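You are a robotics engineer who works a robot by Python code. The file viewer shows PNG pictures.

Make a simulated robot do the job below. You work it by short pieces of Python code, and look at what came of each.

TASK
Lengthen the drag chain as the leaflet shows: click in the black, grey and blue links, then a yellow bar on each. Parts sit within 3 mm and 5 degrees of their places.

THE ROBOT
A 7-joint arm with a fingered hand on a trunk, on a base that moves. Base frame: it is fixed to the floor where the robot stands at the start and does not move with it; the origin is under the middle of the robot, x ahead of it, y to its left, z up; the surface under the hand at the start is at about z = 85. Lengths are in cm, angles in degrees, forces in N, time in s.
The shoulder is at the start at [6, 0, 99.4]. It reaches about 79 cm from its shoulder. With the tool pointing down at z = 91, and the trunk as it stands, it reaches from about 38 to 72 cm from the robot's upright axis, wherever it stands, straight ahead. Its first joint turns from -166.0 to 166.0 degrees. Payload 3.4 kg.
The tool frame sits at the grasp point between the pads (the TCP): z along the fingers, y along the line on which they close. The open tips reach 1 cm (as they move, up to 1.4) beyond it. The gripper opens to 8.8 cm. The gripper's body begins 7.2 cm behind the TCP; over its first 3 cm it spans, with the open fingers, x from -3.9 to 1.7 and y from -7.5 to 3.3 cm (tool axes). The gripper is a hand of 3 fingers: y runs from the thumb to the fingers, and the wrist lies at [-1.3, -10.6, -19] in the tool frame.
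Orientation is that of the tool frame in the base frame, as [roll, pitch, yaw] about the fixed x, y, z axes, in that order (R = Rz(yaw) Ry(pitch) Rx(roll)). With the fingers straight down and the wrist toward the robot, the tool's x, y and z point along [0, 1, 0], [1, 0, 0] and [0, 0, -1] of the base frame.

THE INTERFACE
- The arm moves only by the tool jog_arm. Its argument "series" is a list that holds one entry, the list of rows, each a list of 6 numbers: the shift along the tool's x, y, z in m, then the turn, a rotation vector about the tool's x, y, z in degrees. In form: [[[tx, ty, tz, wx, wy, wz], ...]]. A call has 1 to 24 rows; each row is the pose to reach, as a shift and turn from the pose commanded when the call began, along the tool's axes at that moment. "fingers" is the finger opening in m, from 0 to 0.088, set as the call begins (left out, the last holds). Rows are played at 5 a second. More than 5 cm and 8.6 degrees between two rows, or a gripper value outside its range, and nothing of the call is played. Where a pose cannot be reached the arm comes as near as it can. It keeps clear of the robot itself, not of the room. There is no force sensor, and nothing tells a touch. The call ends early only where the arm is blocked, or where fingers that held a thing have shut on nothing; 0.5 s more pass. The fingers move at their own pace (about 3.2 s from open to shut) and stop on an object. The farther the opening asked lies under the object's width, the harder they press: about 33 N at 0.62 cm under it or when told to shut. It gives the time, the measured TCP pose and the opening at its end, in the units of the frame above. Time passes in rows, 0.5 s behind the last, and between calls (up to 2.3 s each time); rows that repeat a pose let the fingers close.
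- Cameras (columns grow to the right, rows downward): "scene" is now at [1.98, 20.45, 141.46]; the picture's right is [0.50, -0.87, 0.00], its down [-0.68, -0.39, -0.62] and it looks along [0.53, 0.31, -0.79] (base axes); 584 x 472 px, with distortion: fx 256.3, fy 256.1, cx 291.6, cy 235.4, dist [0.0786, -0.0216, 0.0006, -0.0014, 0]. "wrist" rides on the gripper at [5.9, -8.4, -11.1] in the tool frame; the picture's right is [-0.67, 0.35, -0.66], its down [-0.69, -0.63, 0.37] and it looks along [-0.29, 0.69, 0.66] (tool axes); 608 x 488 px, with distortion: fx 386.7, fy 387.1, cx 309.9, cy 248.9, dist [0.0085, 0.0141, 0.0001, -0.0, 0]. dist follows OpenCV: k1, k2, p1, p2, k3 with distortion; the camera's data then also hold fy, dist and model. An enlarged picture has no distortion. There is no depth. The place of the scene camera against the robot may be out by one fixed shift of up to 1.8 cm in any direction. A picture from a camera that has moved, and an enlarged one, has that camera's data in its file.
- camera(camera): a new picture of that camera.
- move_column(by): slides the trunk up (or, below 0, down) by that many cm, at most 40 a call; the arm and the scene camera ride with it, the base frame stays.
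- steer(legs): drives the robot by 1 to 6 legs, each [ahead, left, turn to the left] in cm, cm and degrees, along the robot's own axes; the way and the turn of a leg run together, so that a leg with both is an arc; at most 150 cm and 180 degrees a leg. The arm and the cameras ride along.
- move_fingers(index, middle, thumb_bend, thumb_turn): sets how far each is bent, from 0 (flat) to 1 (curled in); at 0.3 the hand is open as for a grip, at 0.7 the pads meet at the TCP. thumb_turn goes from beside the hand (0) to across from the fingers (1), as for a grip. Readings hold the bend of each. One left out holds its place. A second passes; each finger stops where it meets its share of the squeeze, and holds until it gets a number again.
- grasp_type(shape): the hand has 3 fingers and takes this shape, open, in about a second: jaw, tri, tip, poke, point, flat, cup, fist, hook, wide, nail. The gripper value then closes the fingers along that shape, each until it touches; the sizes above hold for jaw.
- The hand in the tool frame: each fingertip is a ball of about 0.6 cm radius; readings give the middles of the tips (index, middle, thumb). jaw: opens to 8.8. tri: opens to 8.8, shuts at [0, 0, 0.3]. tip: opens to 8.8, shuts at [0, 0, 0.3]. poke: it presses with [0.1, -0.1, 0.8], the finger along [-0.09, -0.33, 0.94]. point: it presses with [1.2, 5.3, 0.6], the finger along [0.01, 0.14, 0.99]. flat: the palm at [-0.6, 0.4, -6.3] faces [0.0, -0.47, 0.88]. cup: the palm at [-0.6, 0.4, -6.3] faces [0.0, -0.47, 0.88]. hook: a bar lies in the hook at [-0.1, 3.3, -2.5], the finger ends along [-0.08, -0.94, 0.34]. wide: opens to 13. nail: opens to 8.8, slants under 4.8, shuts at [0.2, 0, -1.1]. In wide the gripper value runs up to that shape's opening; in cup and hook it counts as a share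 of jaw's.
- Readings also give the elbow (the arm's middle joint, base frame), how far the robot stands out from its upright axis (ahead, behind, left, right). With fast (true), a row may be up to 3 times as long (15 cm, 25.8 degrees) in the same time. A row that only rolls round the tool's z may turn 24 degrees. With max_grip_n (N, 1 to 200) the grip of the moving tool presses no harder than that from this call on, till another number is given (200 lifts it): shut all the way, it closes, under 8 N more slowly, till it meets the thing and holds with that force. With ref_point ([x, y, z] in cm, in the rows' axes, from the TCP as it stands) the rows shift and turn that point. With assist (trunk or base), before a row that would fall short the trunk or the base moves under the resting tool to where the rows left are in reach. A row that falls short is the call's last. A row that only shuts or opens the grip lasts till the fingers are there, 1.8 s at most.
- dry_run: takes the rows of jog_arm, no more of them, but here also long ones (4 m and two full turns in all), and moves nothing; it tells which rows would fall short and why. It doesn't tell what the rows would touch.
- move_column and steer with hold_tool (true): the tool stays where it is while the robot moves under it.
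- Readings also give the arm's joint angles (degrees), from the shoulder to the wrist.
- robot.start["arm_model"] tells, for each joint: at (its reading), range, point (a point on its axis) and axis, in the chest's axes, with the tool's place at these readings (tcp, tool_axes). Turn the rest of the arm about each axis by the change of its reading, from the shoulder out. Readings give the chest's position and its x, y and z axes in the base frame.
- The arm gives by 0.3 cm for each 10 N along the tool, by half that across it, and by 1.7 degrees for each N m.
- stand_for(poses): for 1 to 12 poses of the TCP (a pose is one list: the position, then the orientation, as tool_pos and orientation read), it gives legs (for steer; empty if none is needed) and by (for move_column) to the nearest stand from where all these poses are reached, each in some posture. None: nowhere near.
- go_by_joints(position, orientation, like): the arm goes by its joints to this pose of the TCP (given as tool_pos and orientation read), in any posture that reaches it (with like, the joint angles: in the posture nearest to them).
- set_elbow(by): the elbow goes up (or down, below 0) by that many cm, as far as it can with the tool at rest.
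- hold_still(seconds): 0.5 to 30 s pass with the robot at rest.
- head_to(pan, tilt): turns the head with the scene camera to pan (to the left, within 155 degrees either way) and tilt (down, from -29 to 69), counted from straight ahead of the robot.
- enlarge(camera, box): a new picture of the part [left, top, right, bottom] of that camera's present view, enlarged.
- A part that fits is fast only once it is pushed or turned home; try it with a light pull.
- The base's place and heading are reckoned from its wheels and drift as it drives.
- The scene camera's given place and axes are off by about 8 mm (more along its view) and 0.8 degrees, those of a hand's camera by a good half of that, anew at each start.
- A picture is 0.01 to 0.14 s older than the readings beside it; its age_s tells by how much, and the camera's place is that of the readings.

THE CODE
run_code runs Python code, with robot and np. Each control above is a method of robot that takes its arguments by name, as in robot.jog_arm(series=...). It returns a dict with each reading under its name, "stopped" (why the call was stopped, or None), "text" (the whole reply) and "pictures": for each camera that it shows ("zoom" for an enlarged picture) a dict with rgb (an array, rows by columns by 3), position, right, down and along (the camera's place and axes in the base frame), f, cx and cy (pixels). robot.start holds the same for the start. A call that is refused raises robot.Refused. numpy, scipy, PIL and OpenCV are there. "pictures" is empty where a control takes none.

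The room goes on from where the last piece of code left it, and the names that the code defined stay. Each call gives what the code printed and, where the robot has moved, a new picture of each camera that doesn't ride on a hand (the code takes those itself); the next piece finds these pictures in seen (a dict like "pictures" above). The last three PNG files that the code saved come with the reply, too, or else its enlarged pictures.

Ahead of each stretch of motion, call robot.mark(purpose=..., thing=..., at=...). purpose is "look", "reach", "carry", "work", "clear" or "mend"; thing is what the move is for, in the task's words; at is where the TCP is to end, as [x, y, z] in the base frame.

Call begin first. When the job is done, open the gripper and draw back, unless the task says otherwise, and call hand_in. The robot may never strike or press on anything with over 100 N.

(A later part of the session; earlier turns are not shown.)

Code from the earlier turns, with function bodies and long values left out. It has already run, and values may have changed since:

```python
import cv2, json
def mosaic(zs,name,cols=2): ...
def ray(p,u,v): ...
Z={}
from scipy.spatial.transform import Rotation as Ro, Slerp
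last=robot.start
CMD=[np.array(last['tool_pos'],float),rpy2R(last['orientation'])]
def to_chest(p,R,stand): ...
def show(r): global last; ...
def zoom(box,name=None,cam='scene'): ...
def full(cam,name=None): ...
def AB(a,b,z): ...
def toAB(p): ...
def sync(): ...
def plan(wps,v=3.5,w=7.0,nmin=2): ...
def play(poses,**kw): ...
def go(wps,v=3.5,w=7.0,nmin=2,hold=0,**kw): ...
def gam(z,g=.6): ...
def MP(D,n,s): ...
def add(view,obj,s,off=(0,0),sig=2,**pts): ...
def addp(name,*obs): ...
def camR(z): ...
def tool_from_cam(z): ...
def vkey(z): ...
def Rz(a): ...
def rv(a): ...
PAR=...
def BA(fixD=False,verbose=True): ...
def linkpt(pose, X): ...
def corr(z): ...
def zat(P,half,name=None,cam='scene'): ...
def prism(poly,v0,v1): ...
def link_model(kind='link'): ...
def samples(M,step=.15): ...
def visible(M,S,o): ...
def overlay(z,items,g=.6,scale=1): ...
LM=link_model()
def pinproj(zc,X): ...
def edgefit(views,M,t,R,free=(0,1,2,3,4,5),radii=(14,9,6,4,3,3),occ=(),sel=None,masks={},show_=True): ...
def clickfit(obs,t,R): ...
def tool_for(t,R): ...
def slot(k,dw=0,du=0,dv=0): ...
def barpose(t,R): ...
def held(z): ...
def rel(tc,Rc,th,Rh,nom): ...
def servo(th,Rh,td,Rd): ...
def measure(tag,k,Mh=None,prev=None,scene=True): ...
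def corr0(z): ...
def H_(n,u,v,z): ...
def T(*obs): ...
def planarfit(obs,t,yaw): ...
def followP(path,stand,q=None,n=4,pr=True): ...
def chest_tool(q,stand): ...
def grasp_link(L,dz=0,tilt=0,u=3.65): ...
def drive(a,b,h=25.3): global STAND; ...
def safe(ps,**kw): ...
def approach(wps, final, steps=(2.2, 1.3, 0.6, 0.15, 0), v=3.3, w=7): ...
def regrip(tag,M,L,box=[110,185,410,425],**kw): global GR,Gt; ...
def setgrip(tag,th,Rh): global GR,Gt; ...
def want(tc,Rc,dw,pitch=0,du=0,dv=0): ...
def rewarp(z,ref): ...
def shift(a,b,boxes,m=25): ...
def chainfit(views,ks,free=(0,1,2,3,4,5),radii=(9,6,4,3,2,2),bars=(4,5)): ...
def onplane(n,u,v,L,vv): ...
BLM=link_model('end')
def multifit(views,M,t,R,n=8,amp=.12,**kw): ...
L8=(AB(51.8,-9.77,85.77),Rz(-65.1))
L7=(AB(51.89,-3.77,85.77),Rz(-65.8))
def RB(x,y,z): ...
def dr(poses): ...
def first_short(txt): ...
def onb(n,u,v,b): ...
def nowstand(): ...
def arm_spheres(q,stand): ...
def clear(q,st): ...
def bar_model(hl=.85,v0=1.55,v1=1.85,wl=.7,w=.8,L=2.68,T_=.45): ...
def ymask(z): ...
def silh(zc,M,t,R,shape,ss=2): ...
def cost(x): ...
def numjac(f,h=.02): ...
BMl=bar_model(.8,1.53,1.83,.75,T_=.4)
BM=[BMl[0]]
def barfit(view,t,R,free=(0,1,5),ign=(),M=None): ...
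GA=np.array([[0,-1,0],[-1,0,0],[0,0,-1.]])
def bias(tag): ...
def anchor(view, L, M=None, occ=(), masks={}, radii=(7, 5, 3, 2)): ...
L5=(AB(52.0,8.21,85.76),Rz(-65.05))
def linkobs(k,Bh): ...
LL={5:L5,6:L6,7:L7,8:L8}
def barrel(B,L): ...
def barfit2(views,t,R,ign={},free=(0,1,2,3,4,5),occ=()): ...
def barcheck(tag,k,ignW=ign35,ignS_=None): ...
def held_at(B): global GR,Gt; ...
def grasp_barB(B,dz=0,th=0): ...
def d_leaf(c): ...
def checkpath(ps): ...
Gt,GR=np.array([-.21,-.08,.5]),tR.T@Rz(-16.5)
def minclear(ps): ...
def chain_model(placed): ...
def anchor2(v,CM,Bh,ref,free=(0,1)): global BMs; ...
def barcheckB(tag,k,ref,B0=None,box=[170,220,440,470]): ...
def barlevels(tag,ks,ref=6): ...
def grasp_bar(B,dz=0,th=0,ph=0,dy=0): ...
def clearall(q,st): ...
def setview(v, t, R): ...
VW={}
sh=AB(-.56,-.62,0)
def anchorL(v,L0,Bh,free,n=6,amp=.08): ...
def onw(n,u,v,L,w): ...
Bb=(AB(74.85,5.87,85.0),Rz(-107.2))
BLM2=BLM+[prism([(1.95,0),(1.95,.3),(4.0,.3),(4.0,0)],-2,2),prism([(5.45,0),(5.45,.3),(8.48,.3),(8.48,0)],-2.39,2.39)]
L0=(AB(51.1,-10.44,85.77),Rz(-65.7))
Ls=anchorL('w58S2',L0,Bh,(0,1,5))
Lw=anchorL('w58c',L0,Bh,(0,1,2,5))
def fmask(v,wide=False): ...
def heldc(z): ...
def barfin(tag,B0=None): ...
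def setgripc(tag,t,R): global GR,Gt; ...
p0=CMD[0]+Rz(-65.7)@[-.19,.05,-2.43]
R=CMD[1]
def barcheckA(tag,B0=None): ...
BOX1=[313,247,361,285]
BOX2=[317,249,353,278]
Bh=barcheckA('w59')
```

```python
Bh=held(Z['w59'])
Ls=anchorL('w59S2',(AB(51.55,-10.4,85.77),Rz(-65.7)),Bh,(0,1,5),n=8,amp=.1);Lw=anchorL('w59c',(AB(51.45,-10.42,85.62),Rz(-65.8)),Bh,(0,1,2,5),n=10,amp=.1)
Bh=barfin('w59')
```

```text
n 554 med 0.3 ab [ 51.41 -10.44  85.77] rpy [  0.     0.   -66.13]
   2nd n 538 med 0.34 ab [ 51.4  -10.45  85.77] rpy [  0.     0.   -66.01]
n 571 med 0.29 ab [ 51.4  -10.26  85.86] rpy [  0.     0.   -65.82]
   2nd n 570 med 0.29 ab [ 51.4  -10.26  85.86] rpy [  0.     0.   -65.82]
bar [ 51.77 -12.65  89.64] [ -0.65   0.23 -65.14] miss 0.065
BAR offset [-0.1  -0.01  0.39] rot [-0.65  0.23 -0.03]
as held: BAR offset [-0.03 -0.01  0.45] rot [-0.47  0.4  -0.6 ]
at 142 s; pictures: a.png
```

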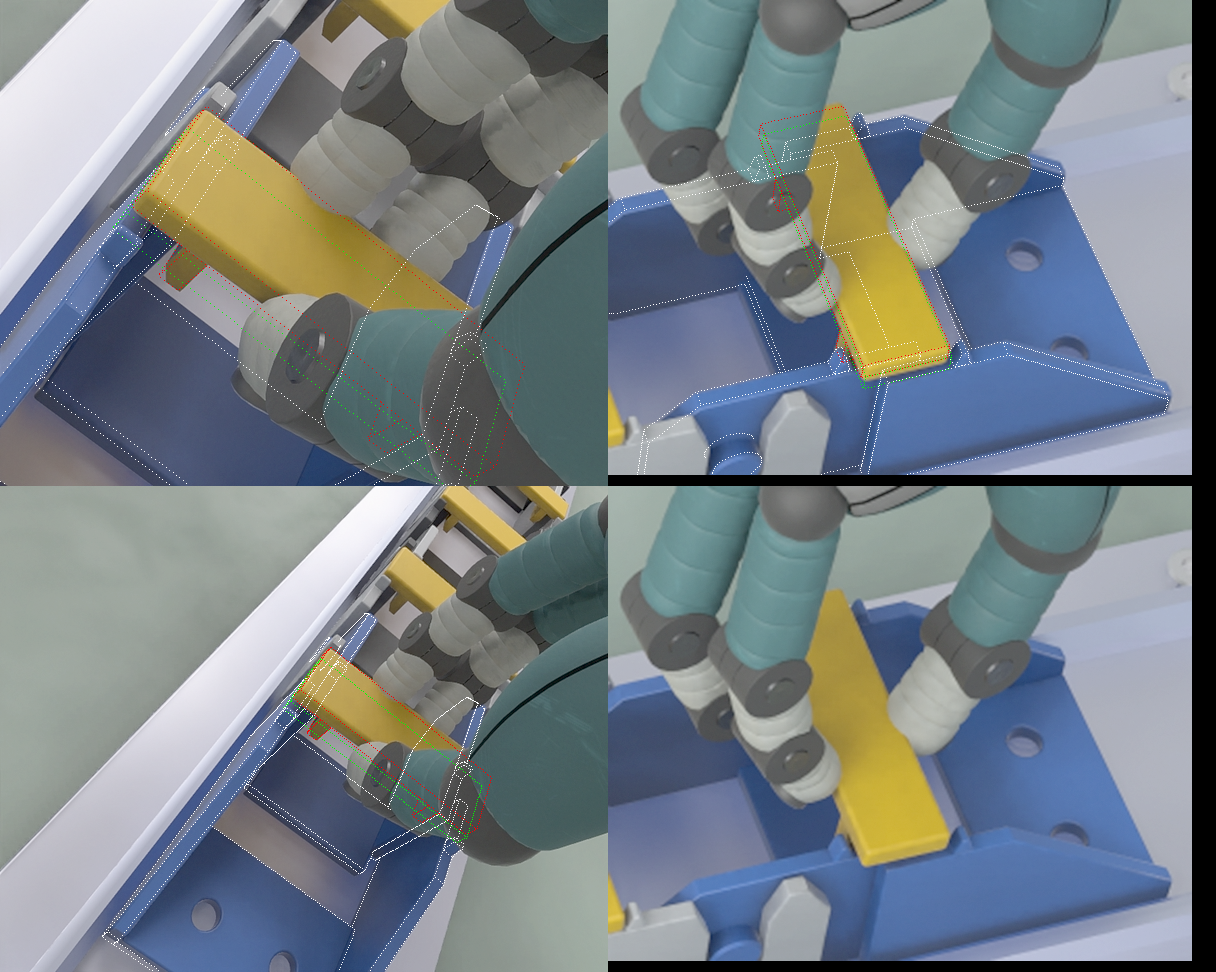

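```python
setgripc('w59',*Bh)
p0=CMD[0]+Rz(-65.7)@[.07,0,-.37]
robot.mark(purpose='work',thing='third yellow bar',at=p0.tolist())
play([(p0+[0,0,d],R) for d in(.22,.05,-.1,-.22)])
Bh=barcheckA('w60')
shift('w59s','w60s',dict(fork=(150,385,230,470),blue=(370,335,560,420),barend=(245,330,340,382)),m=25);
```

```text
{'stopped': None, 'time': 143.4, 'tool_pos': [51.82, 9.94, 89.94], 'orientation': [173.5, -9.8, -152.0], 'finger_gap': 1.27, 'joint angles': [38.2, 47.4, 15.5, 90.0, 23.0, 74.8, -126.3], 'robot x, y, heading': [11.5, -0.47, 24.5], 'chest position': [11.08, -0.48, 111.58]}
err ab [ 0.31  0.13 -0.02] rot [0.2  0.1  0.01]
n 500 med 0.5 ab [ 51.33 -10.44  85.77] rpy [  0.     0.   -65.21]
   2nd n 500 med 0.5 ab [ 51.33 -10.44  85.77] rpy [  0.     0.   -65.23]
n 536 med 0.33 ab [ 51.34 -10.35  85.94] rpy [  0.     0.   -65.68]
   2nd n 535 med 0.33 ab [ 51.34 -10.34  85.94] rpy [  0.     0.   -65.68]
[[0.48, 1.11, 0.26], [-0.96, 1.01, 0.29], [-0.08, -1.26, 0.21]]
bar [ 51.77 -12.7   89.32] [ -1.07  -1.87 -65.52] miss 0.054
BAR offset [-0.05 -0.    0.07] rot [-1.07 -1.87 -0.44]
as held: BAR offset [-0.06 -0.07  0.02] rot [-0.76  0.16 -0.04]
fork -1.5 -0.25 0.99
blue -1.5 -0.25 1.0
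barend 0.25 8.25 0.96
at 143 s; pictures: scene, a.png
```

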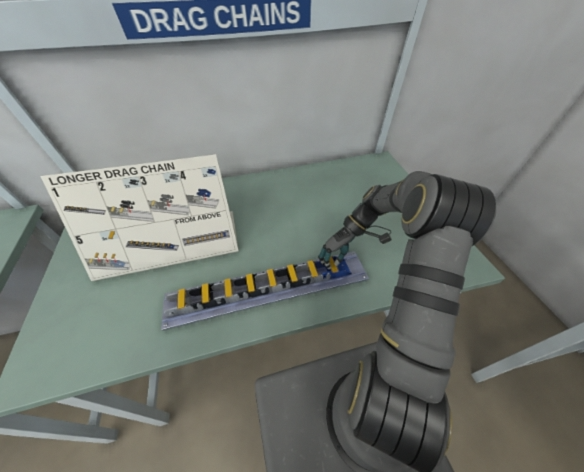

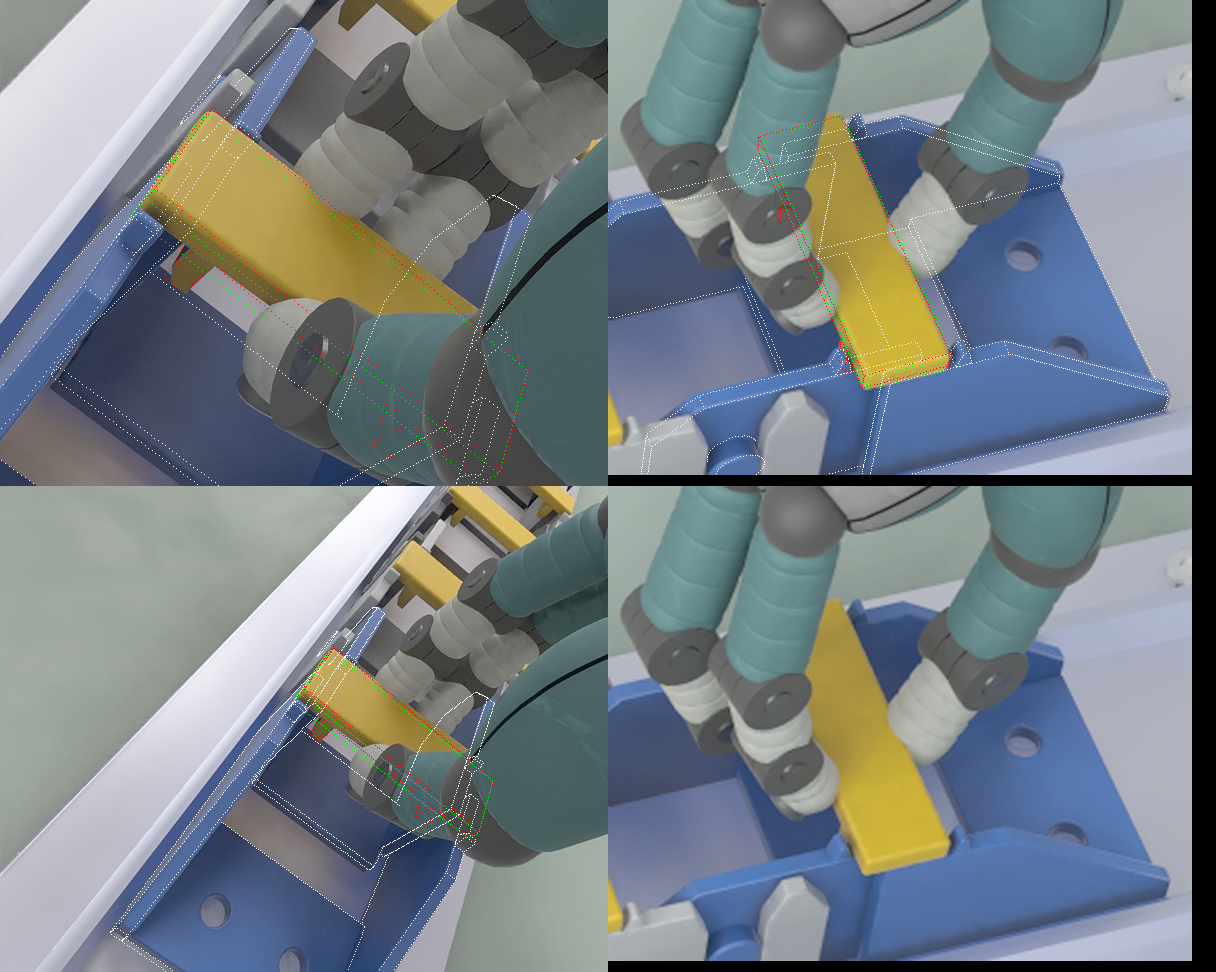

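```python
setgripc('w60',*Bh)
pt=p0+Rz(-65.7)@[.22,0,-.02]
robot.mark(purpose='work',thing='third yellow bar',at=pt.tolist())
play([(p0+Rz(-65.7)@[.08,0,-.06],R),(pt,R)])
Bh=barcheckA('w61')
shift('w60s','w61s',dict(fork=(150,385,230,470),blue=(370,335,560,420),barend=(262,345,335,392),barfar=(205,108,245,150),hand=(330,10,480,120)),m=25);
```

```text
{'stopped': None, 'time': 144.0, 'tool_pos': [51.83, 9.81, 89.95], 'orientation': [173.5, -9.8, -152.0], 'finger_gap': 1.27, 'joint angles': [38.3, 47.4, 15.5, 89.9, 22.9, 75.0, -126.3], 'robot x, y, heading': [11.5, -0.47, 24.5], 'chest position': [11.11, -0.45, 111.56]}
err ab [ 0.27  0.23 -0.21] rot [0.2  0.1  0.01]
n 523 med 0.52 ab [ 51.36 -10.44  85.77] rpy [  0.     0.   -65.28]
   2nd n 519 med 0.53 ab [ 51.35 -10.44  85.77] rpy [  0.     0.   -65.25]
n 575 med 0.36 ab [ 51.38 -10.28  86.  ] rpy [  0.     0.   -65.78]
   2nd n 579 med 0.37 ab [ 51.38 -10.28  85.99] rpy [  0.     0.   -65.77]
[[0.45, 1.17, 0.29], [-0.96, 1.01, 0.29], [0.01, -1.28, 0.18]]
bar [ 51.8  -12.76  89.26] [ -1.93  -2.47 -65.17] miss 0.045
BAR offset [0.01 0.02 0.01] rot [-1.93 -2.47 -0.11]
as held: BAR offset [0.02 0.01 0.05] rot [-1.09 -1.79 -0.39]
fork 1.0 0.25 1.0
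blue 1.25 0.25 1.0
barend 0.25 -0.5 1.0
barfar 2.75 0.75 0.95
hand 4.75 -1.25 1.0
at 144 s; pictures: scene, a.png
```

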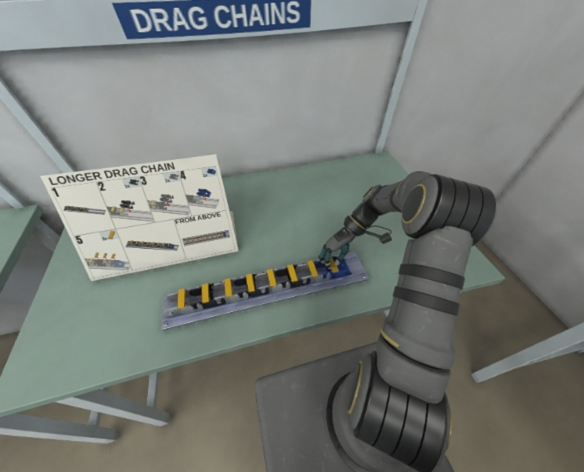

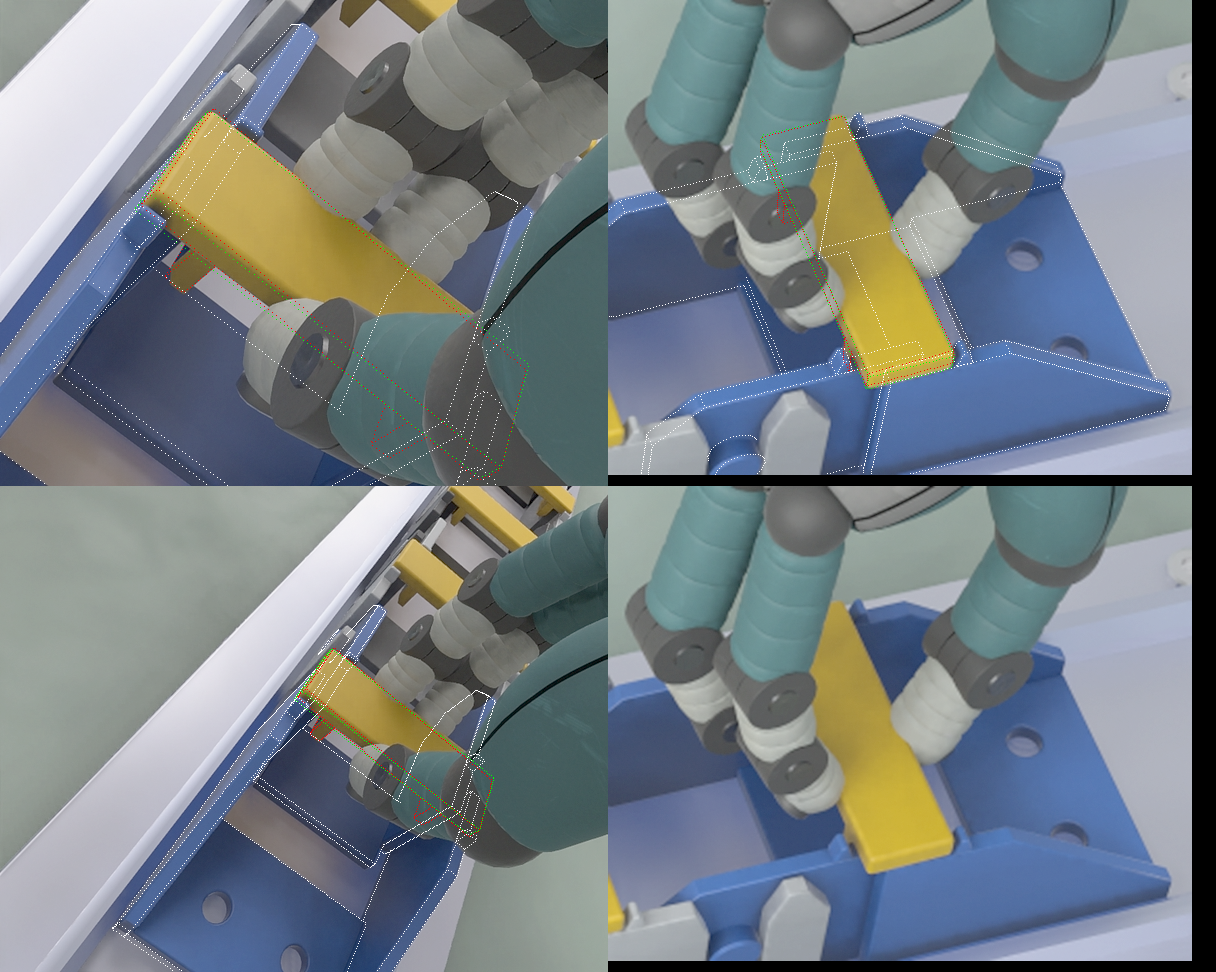

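```python
def crop(n,b,s=4): return cv2.resize(gam(Z[n])[b[1]:b[3],b[0]:b[2]],None,fx=s,fy=s,interpolation=cv2.INTER_CUBIC)
mosaic([crop('w60s',(220,310,380,420)),crop('w61s',(220,310,380,420)),crop('w60h',(100,160,260,300)),crop('w61h',(100,160,260,300))],'a.png')
for n in('w59s','w60s','w61s'):
    m=ymask(Z[n]);print(n,[(np.nonzero(m[y,200:400])[0][[0,-1]]+200).tolist() for y in(300,340,370)],np.nonzero(m[:,300])[0][-1])
```

```text
w59s [[229, 320], [232, 337], [252, 299]] 369
w60s [[231, 315], [235, 333], [249, 330]] 377
w61s [[236, 320], [239, 338], [254, 327]] 377
at 144 s; pictures: a.png
```

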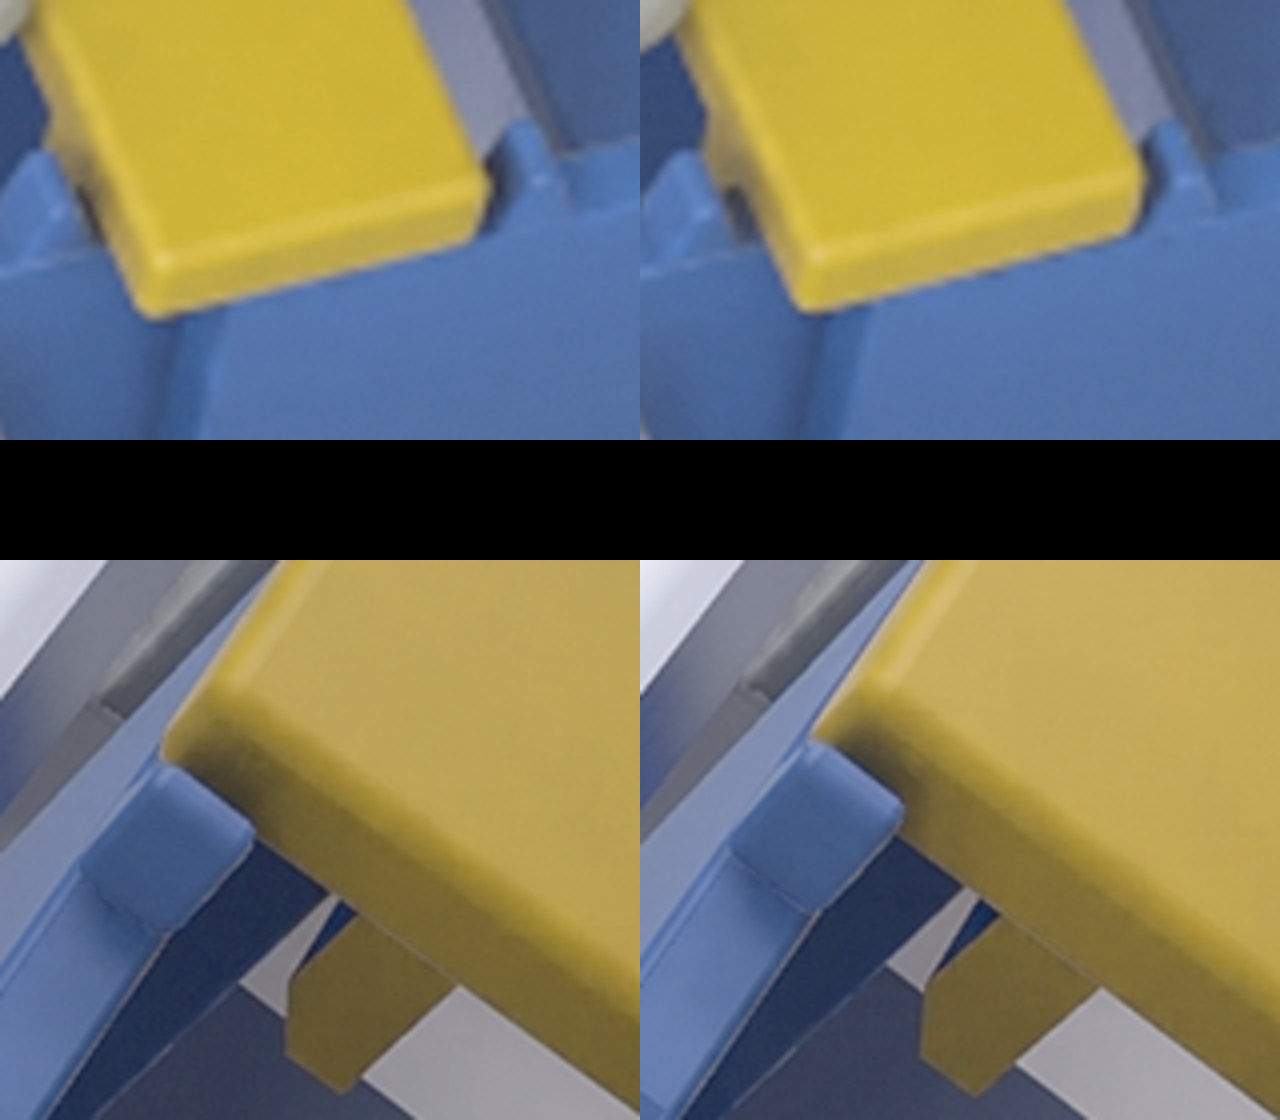

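```python
pn=p0+Rz(-65.7)@[.07,0,0]
b8=pn+R@Gt;Qd=Rz(-.7)
def bcmd(k): return b8+Qd@(barpose(*LL[k])[0]-barpose(*L8)[0])
print([toAB(bcmd(k)) for k in(6,7,8)])
Rp=Rz(-65.9)@GA@rv([0,-2,0])
def pcmd(k): return bcmd(k)+[0,0,1.35]-Rp@[-.12,0,0]
robot.mark(purpose='work',thing='second yellow bar',at=pcmd(7).tolist())
c0=CMD[0].copy();CMD[0]=pn;rest=plan([(pn+[0,0,1.5],R)],v=1.);CMD[0]=c0
play([(pn,R)]*4+rest,fingers=0.027)
ps=plan([(pcmd(7)+[0,0,1.0],Rp)],v=1.2,w=3)
play(ps+[(pcmd(7)+[0,0,.65],Rp)],fingers=0.0,max_grip_n=25);print(last['fingertips'])
BOX3=[280,245,356,305]
zoom(BOX3,'s62');full('wrist','w62');zoom([150,220,410,430],'w62h','wrist');mosaic([gam(Z['s62']),gam(Z['w62h'])],'a.png')
tp,tR=tool_from_cam(Z['w62']);PAR[vkey(Z['w62'])]=np.zeros(6)
B7=edgefit(['w62h'],BM,bcmd(7)+tp-CMD[0],Rz(-66.3),free=(0,1),masks={'w62h':fmask('w62h')});print('bar7 from TCP',toAB(B7[0]-tp),'planned',toAB(bcmd(7)-CMD[0]))
```

```text
[array([51.29, -1.39, 89.64]), array([51.13, -7.36, 89.65]), array([ 51.  , -13.36,  89.65])]
{'stopped': None, 'time': 146.0, 'tool_pos': [51.97, 9.78, 91.57], 'orientation': [173.5, -9.8, -152.0], 'finger_gap': 2.68, 'joint angles': [38.6, 45.2, 15.8, 90.2, 23.1, 76.6, -125.4], 'robot x, y, heading': [11.5, -0.47, 24.5], 'chest position': [11.1, -0.46, 111.57]}
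err ab [ 0.38 -0.01 -0.11] rot [0.2  0.1  0.01]
{'stopped': None, 'time': 148.2, 'tool_pos': [49.46, 15.43, 91.51], 'orientation': [179.9, 1.6, -155.7], 'finger_gap': 0.0, 'joint angles': [37.5, 31.8, 21.5, 110.9, 30.5, 54.2, -129.5], 'robot x, y, heading': [11.5, -0.47, 24.5], 'chest position': [11.08, -0.45, 111.57]}
err ab [ 0.3   0.17 -0.14] rot [-0.11  0.4  -0.2 ]
[[0.52, 0.29, 0.36], [-0.9, 0.14, 0.32], [0.0, -0.53, 0.16]]
n 195 med 0.45 ab [51.52 -7.41 89.55] rpy [  0.    0.  -66.3]
bar7 from TCP [ 0.19 -0.08 -2.  ] planned [ 0.12 -0.   -2.  ]
at 148 s; pictures: scene, a.png
```

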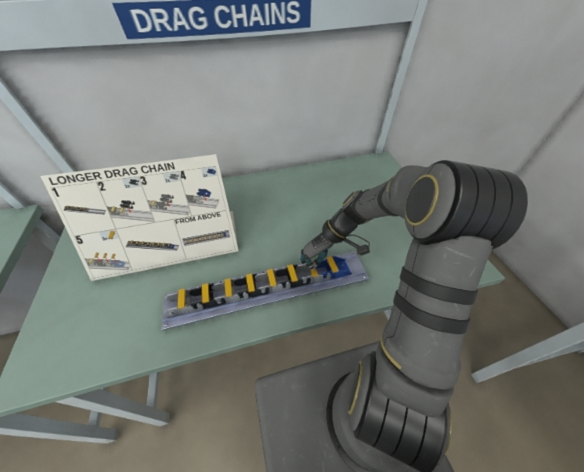

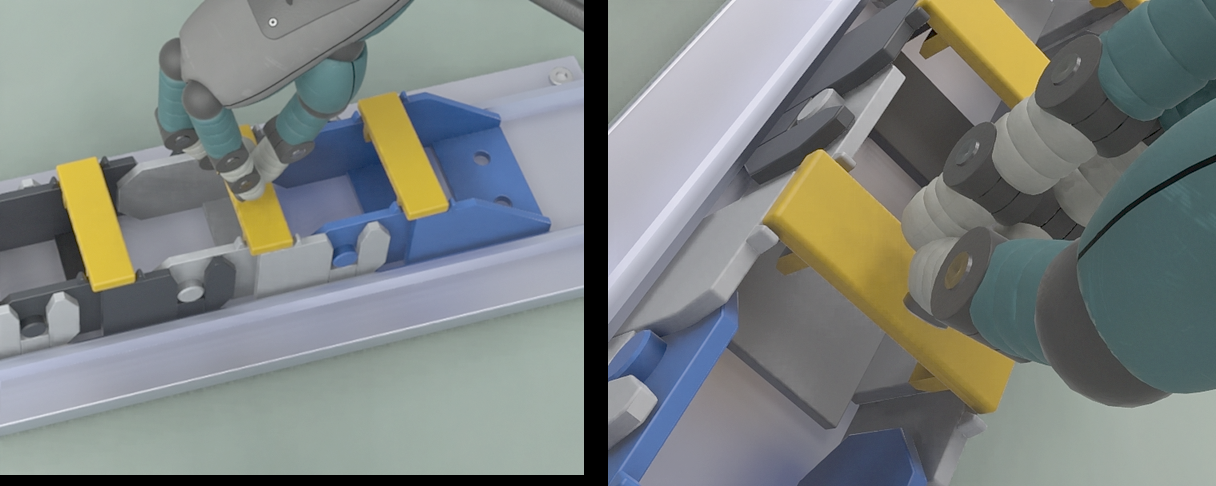

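```python
play([(pcmd(7)+[0,0,d],Rp) for d in(.3,0,-.22,-.42)]);zoom(BOX3,'s63')
robot.mark(purpose='work',thing='third yellow bar',at=pcmd(8).tolist())
a_,b_=pcmd(7),pcmd(8)
play([(a_+(b_-a_)*f+[0,0,d],Rp) for f,d in((0,.1),(0,.6),(.1,1.0),(.35,1.2),(.65,1.2),(.9,1.0),(1,.7),(1,.35),(1,0),(1,-.22),(1,-.42))]);zoom(BOX3,'s64');print(last['fingertips'])
BX=dict(L5=(0,300,75,358),bar6=(85,245,140,295),greypin=(165,255,240,305),bluepin=(330,220,392,275),blue=(440,195,550,250),screw=(540,60,580,95))
shift('s62','s63',BX,m=10);print();shift('s62','s64',dict(BX,bar8=(400,195,452,222)),m=10)
mosaic([gam(Z['s63']),gam(Z['s64'])],'a.png')
```

```text
{'stopped': None, 'time': 149.5, 'tool_pos': [49.27, 15.65, 90.83], 'orientation': [179.8, 1.5, -155.6], 'finger_gap': 0.0, 'joint angles': [37.4, 33.1, 21.5, 110.8, 30.6, 53.2, -130.0], 'robot x, y, heading': [11.49, -0.46, 24.5], 'chest position': [11.1, -0.37, 111.52]}
err ab [0.22 0.45 0.25] rot [-0.21  0.5  -0.3 ]
{'stopped': None, 'time': 152.1, 'tool_pos': [51.98, 10.1, 90.75], 'orientation': [179.9, 2.2, -155.7], 'finger_gap': 0.0, 'joint angles': [42.4, 36.0, 18.4, 104.7, 27.2, 59.2, -134.1], 'robot x, y, heading': [11.5, -0.47, 24.5], 'chest position': [11.14, -0.41, 111.53]}
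err ab [0.43 0.27 0.17] rot [-0.11 -0.2  -0.2 ]
[[0.59, 0.12, 0.29], [-1.02, 0.12, 0.31], [-0.19, -0.31, 0.02]]
L5 1.5 -1.75 1.0
bar6 1.5 -1.5 1.0
greypin 1.25 -1.25 1.0
bluepin 1.0 -1.25 0.99
blue 0.75 -1.25 1.0
screw 0.0 -0.75 0.86

L5 0.5 -0.75 1.0
bar6 0.5 -0.75 1.0
greypin 0.25 -0.75 0.99
bluepin 0.0 -0.5 0.99
blue 0.0 -0.5 1.0
screw 0.0 -0.25 0.88
bar8 0.0 -0.25 0.99
at 152 s; pictures: scene, a.png
```

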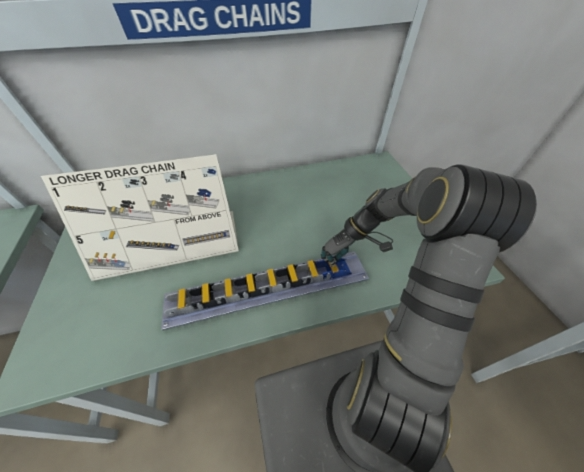

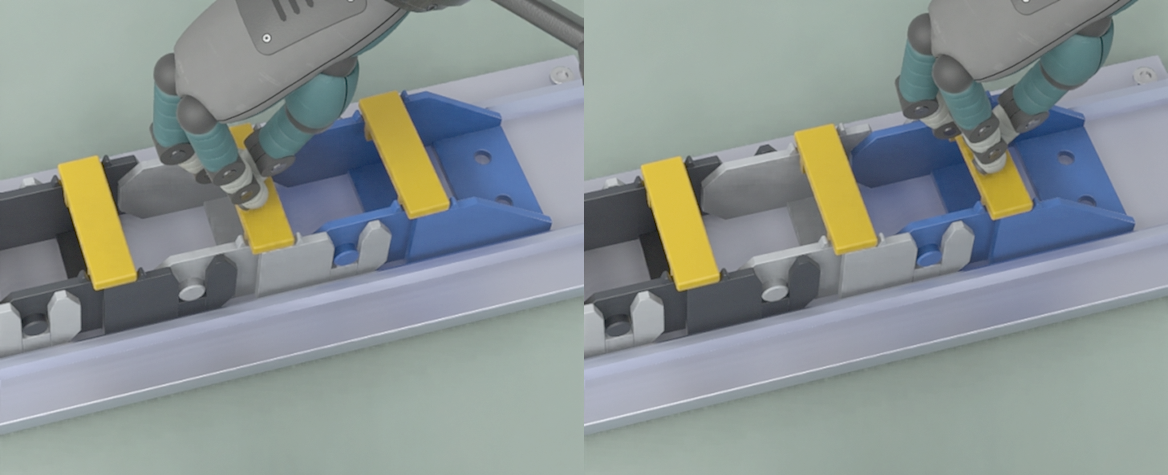

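```python
play([(pcmd(8)+[0,0,d],Rp) for d in(-.6,-.78)])
Rg=Rz(-65.9)@GA
def gcmd(k): return bcmd(k)+[0,0,.62]-Rg@[-.15,0,0]+AB(.05,-.05,0)
play([(pcmd(8)+[0,0,d],Rp) for d in(-.3,.2,.5)])
play([tuple(CMD)]*5+[(gcmd(8)+[0,0,d],Rg) for d in(.9,.4,.1,0)],fingers=0.026)
zoom(BOX2,'s65');zoom(BOX3,'s65w');full('wrist','w65');zoom([190,240,390,400],'w65h','wrist');print(last['fingertips'])
tp,tR=tool_from_cam(Z['w65']);B=edgefit(['w65h'],BM,bcmd(8)+tp-CMD[0],Rz(-65.9),free=(0,1),masks={'w65h':fmask('w65h')});print('bar mid in tool',tR.T@(B[0]+[0,0,.2]-tp))
mosaic([gam(Z['s65']),overlay(Z['w65h'],[(BM,*B,(255,0,0))])],'a.png')
```

```text
{'stopped': None, 'time': 152.9, 'tool_pos': [51.87, 10.1, 90.69], 'orientation': [180.0, 2.1, -155.9], 'finger_gap': 0.0, 'joint angles': [42.3, 36.2, 18.4, 104.7, 27.2, 59.1, -134.0], 'robot x, y, heading': [11.49, -0.47, 24.5], 'chest position': [11.07, -0.42, 111.53]}
err ab [0.33 0.32 0.47] rot [-0.  -0.1 -0. ]
{'stopped': None, 'time': 154.1, 'tool_pos': [51.92, 9.92, 91.48], 'orientation': [-179.9, 2.0, -155.7], 'finger_gap': 0.0, 'joint angles': [42.5, 35.0, 18.5, 105.0, 27.1, 59.9, -133.7], 'robot x, y, heading': [11.5, -0.47, 24.5], 'chest position': [10.84, -0.46, 111.53]}
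err ab [ 0.3   0.14 -0.02] rot [ 0.09 -0.   -0.2 ]
{'stopped': None, 'time': 156.9, 'tool_pos': [52.14, 9.84, 90.06], 'orientation': [-179.9, -0.2, -155.8], 'finger_gap': 2.42, 'joint angles': [41.3, 38.1, 17.6, 102.8, 25.7, 60.2, -132.0], 'robot x, y, heading': [11.5, -0.47, 24.5], 'chest position': [10.84, -0.46, 111.54]}
err ab [ 0.44  0.02 -0.21] rot [ 0.1  0.2 -0.1]
[[0.56, 1.77, 0.33], [-0.88, 1.92, 0.35], [0.04, -1.94, 0.32]]
n 152 med 0.53 ab [ 51.26 -13.38  89.47] rpy [  0.    0.  -65.9]
bar mid in tool [-0.13  0.01  0.42]
at 157 s; pictures: scene, a.png
```

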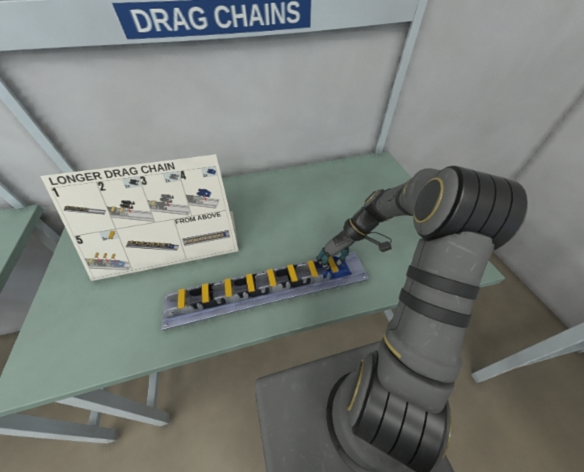

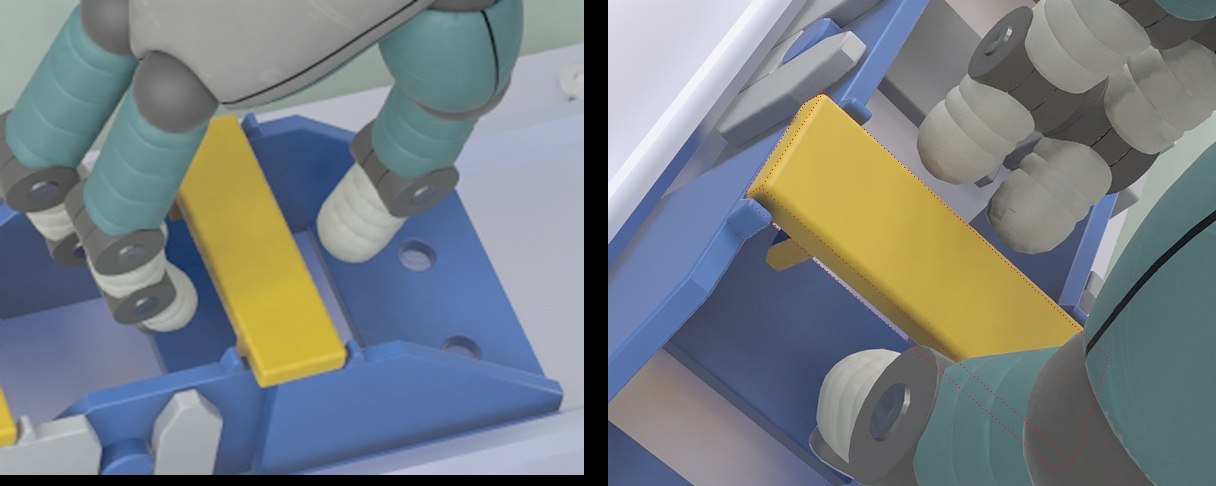

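```python
g8=gcmd(8)
play([tuple(CMD)]+[(g8,Rg)]+[(g8+AB(0,d,-.02),Rg) for d in(.12,.24)],fingers=0.009,max_grip_n=8);print(last['fingertips'])
zoom(BOX2,'s66');zoom(BOX3,'s66w')
def yedge(n,ys,x0=200,x1=400):
    z=Z[n]['rgb'].astype(float);y=(z[...,0]-z[...,2]);out=[]
    for r in ys:
        p=y[r-4:r+5,x0:x1];m=np.clip((p-10)/60,0,1);out.append(round(float((m*np.arange(x0,x1)).sum()/m.sum()),2))
    return out
for n in('w60s','w61s','s65','s66'): print(n,yedge(n,(335,350)))
shift('s65','s66',dict(fork=(150,385,230,470),blue=(370,335,560,420),hand=(330,10,480,120)),m=12)
shift('s65w','s66w',BX,m=10)
mosaic([crop('s65',(200,310,380,420)),crop('s66',(200,310,380,420))],'a.png')
```

```text
{'stopped': None, 'time': 158.6, 'tool_pos': [51.87, 9.88, 89.96], 'orientation': [-179.8, -0.1, -155.8], 'finger_gap': 1.37, 'joint angles': [41.2, 37.9, 17.7, 103.2, 25.8, 59.8, -132.0], 'robot x, y, heading': [11.5, -0.47, 24.5], 'chest position': [10.86, -0.49, 111.54]}
err ab [ 0.21 -0.07 -0.29] rot [ 0.2  0.1 -0.1]
[[0.49, 1.09, 0.31], [-1.02, 1.2, 0.25], [-0.02, -1.28, 0.19]]
w60s [282.27, 288.77]
w61s [286.83, 292.58]
s65 [287.29, 293.09]
s66 [285.38, 291.08]
fork -1.75 0.5 0.99
blue -1.0 0.0 1.0
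hand -12.0 7.75 0.76
L5 0.0 0.25 0.99
bar6 -0.75 0.25 1.0
greypin -0.75 0.25 1.0
bluepin -0.75 0.0 0.99
blue -0.75 0.25 1.0
screw -0.5 0.25 0.98
at 159 s; pictures: scene, a.png
```

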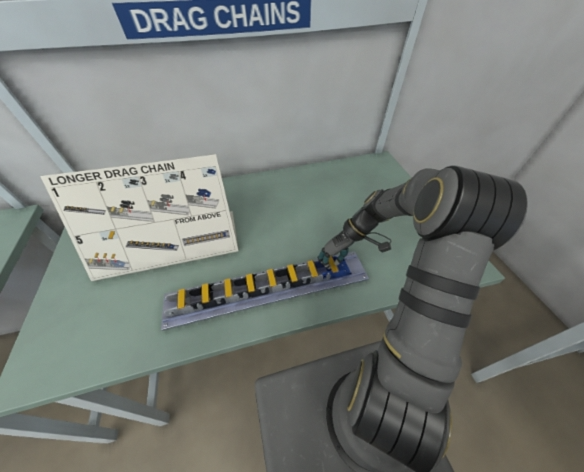

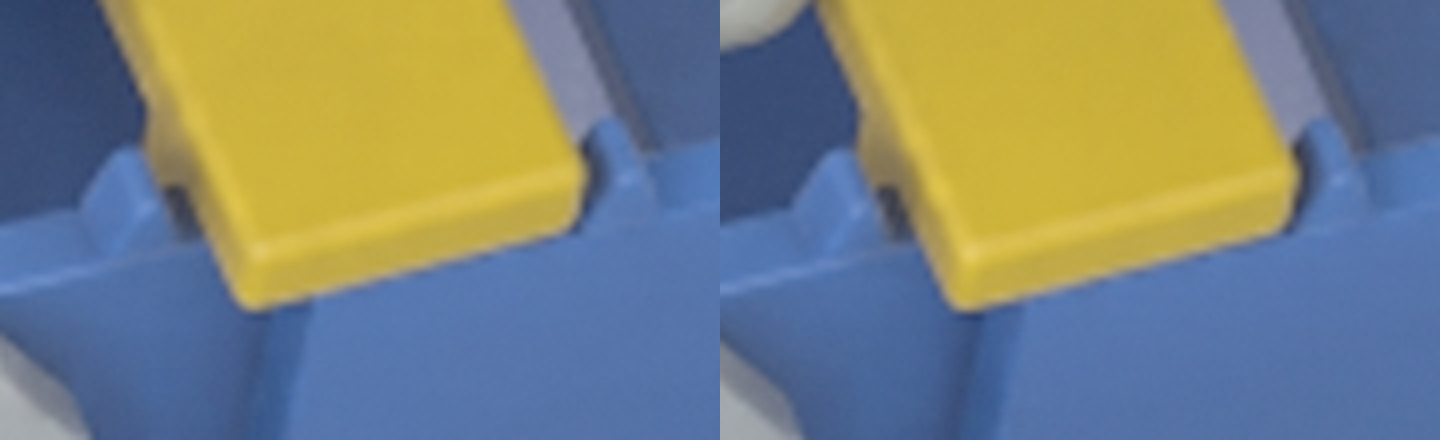

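```python
def hop(k0,k1):
    a_,b_=gcmd(k0),gcmd(k1)
    return [(a_,Rg)]*3+[(a_+(b_-a_)*f+[0,0,d],Rg) for f,d in((0,.5),(0,1.1),(.1,1.6),(.35,1.9),(.65,1.9),(.9,1.6),(1,1.1),(1,.5),(1,.12),(1,0))]
robot.mark(purpose='work',thing='second yellow bar',at=gcmd(7).tolist())
play(hop(8,7),fingers=0.026)
BOX4=[296,252,332,281];BOX5=[262,248,352,310]
zoom(BOX4,'s67');zoom(BOX5,'s67w');full('wrist','w67');zoom([190,240,390,400],'w67h','wrist')
tp,tR=tool_from_cam(Z['w67']);B=edgefit(['w67h'],BM,bcmd(7)+tp-CMD[0],Rz(-66.1),free=(0,1),masks={'w67h':fmask('w67h')});bm=tR.T@(B[0]+[0,0,.2]-tp);print('bar mid in tool',bm)
if abs(bm[1])<.25:
    g7=gcmd(7)
    play([tuple(CMD)]+[(g7,Rg)]+[(g7+AB(0,d,-.02),Rg) for d in(.11,.22)],fingers=0.009,max_grip_n=8);print(last['fingertips'])
    zoom(BOX4,'s68');zoom(BOX5,'s68w');zoom([190,240,390,400],'w68h','wrist')
    mosaic([gam(Z[n]) for n in('s67','s68','w67h','w68h')],'a.png')
```

```text
{'stopped': None, 'time': 161.6, 'tool_pos': [49.49, 15.43, 90.08], 'orientation': [-179.9, -0.2, -155.8], 'finger_gap': 2.5, 'joint angles': [37.1, 34.9, 21.3, 109.4, 28.9, 53.6, -128.3], 'robot x, y, heading': [11.5, -0.47, 24.5], 'chest position': [10.83, -0.44, 111.54]}
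err ab [ 0.31  0.21 -0.19] rot [ 0.1  0.2 -0.1]
n 144 med 0.5 ab [51.26 -7.32 89.38] rpy [  0.    0.  -66.1]
bar mid in tool [-0.09  0.04  0.42]
{'stopped': None, 'time': 163.5, 'tool_pos': [49.45, 15.38, 90.06], 'orientation': [-179.9, -0.2, -155.8], 'finger_gap': 1.4, 'joint angles': [37.0, 35.0, 21.4, 109.4, 28.9, 53.4, -128.2], 'robot x, y, heading': [11.5, -0.47, 24.5], 'chest position': [10.84, -0.49, 111.54]}
err ab [ 0.25 -0.04 -0.19] rot [ 0.1  0.2 -0.1]
[[0.47, 1.08, 0.3], [-0.94, 1.06, 0.32], [0.03, -1.26, 0.21]]
at 164 s; pictures: scene, a.png
```

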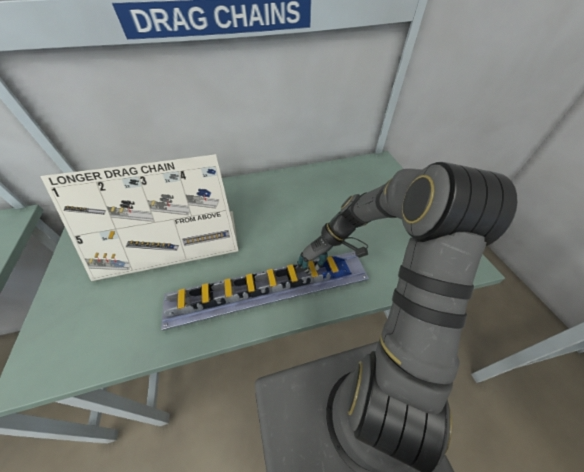

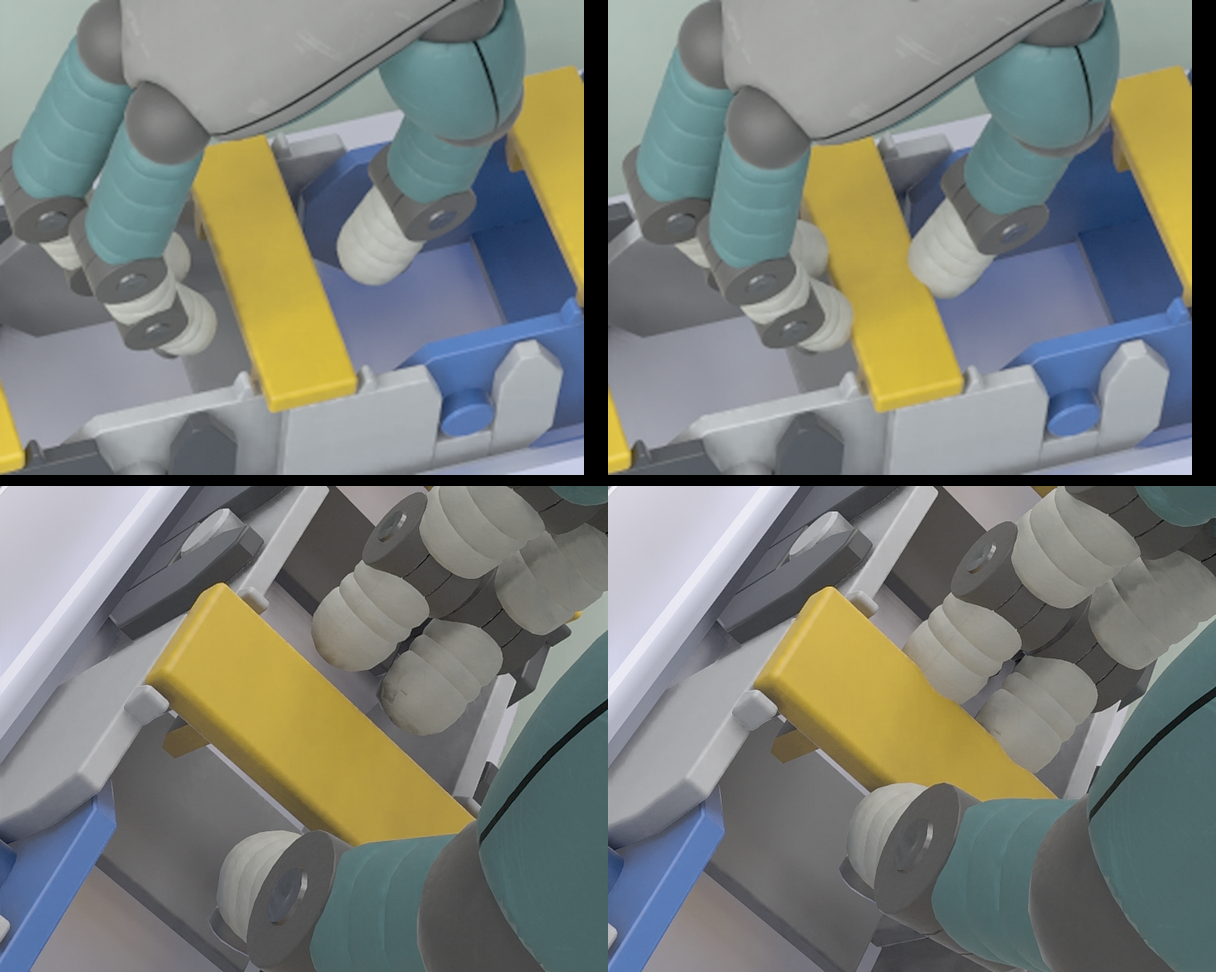

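```python
for n in('s67','s68'): print(n,yedge(n,(365,380),x0=225))
shift('s67','s68',dict(fork=(490,335,565,440),bluepin=(435,385,500,450),black=(160,410,245,465)),m=8)
robot.mark(purpose='work',thing='first yellow bar',at=gcmd(6).tolist())
ps=hop(7,6);ps[-1]=(ps[-1][0]-[0,0,.08],Rg);g6=ps[-1][0]
play(ps,fingers=0.026)
BOX6=[270,255,314,291]
zoom(BOX6,'s69');zoom(BOX5,'s69w');full('wrist','w69');zoom([190,240,390,400],'w69h','wrist')
tp,tR=tool_from_cam(Z['w69']);B=edgefit(['w69h'],BM,bcmd(6)+tp-CMD[0],Rz(-65.8),free=(0,1),masks={'w69h':fmask('w69h')});bm=tR.T@(B[0]+[0,0,.2]-tp);print('bar mid in tool',bm)
if abs(bm[1])<.25:
    play([tuple(CMD)]*2+[(g6+[0,0,d],Rg) for d in(.11,.22)],fingers=0.009,max_grip_n=8);print(last['fingertips'])
    zoom(BOX6,'s70');zoom(BOX5,'s70w');zoom([190,240,390,400],'w70h','wrist')
    mosaic([gam(Z[n]) for n in('s69','s70','w69h','w70h')],'a.png');mosaic([gam(Z[n]) for n in('s69w','s70w')],'b.png')
```

```text
s67 [301.92, 306.26]
s68 [300.13, 304.68]
fork -1.5 0.0 1.0
bluepin -1.5 0.0 0.99
black -1.25 0.0 1.0
{'stopped': None, 'time': 166.6, 'tool_pos': [47.04, 20.78, 89.98], 'orientation': [-179.9, -0.2, -155.8], 'finger_gap': 2.59, 'joint angles': [32.0, 33.7, 25.0, 113.0, 31.7, 47.4, -123.7], 'robot x, y, heading': [11.5, -0.47, 24.5], 'chest position': [10.83, -0.43, 111.54]}
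err ab [ 0.22  0.12 -0.2 ] rot [ 0.1  0.2 -0.1]
n 133 med 0.59 ab [51.64 -1.42 89.47] rpy [  0.    0.  -65.8]
bar mid in tool [-0.16  0.06  0.34]
{'stopped': None, 'time': 168.4, 'tool_pos': [47.07, 20.83, 90.03], 'orientation': [-179.9, -0.2, -155.8], 'finger_gap': 1.51, 'joint angles': [31.9, 33.6, 25.0, 112.9, 31.7, 47.5, -123.6], 'robot x, y, heading': [11.5, -0.47, 24.5], 'chest position': [10.83, -0.42, 111.53]}
err ab [ 0.27  0.16 -0.37] rot [ 0.1  0.2 -0.1]
[[0.53, 1.19, 0.31], [-0.88, 1.25, 0.33], [-0.02, -1.23, 0.27]]
at 168 s; pictures: scene, a.png, b.png
```

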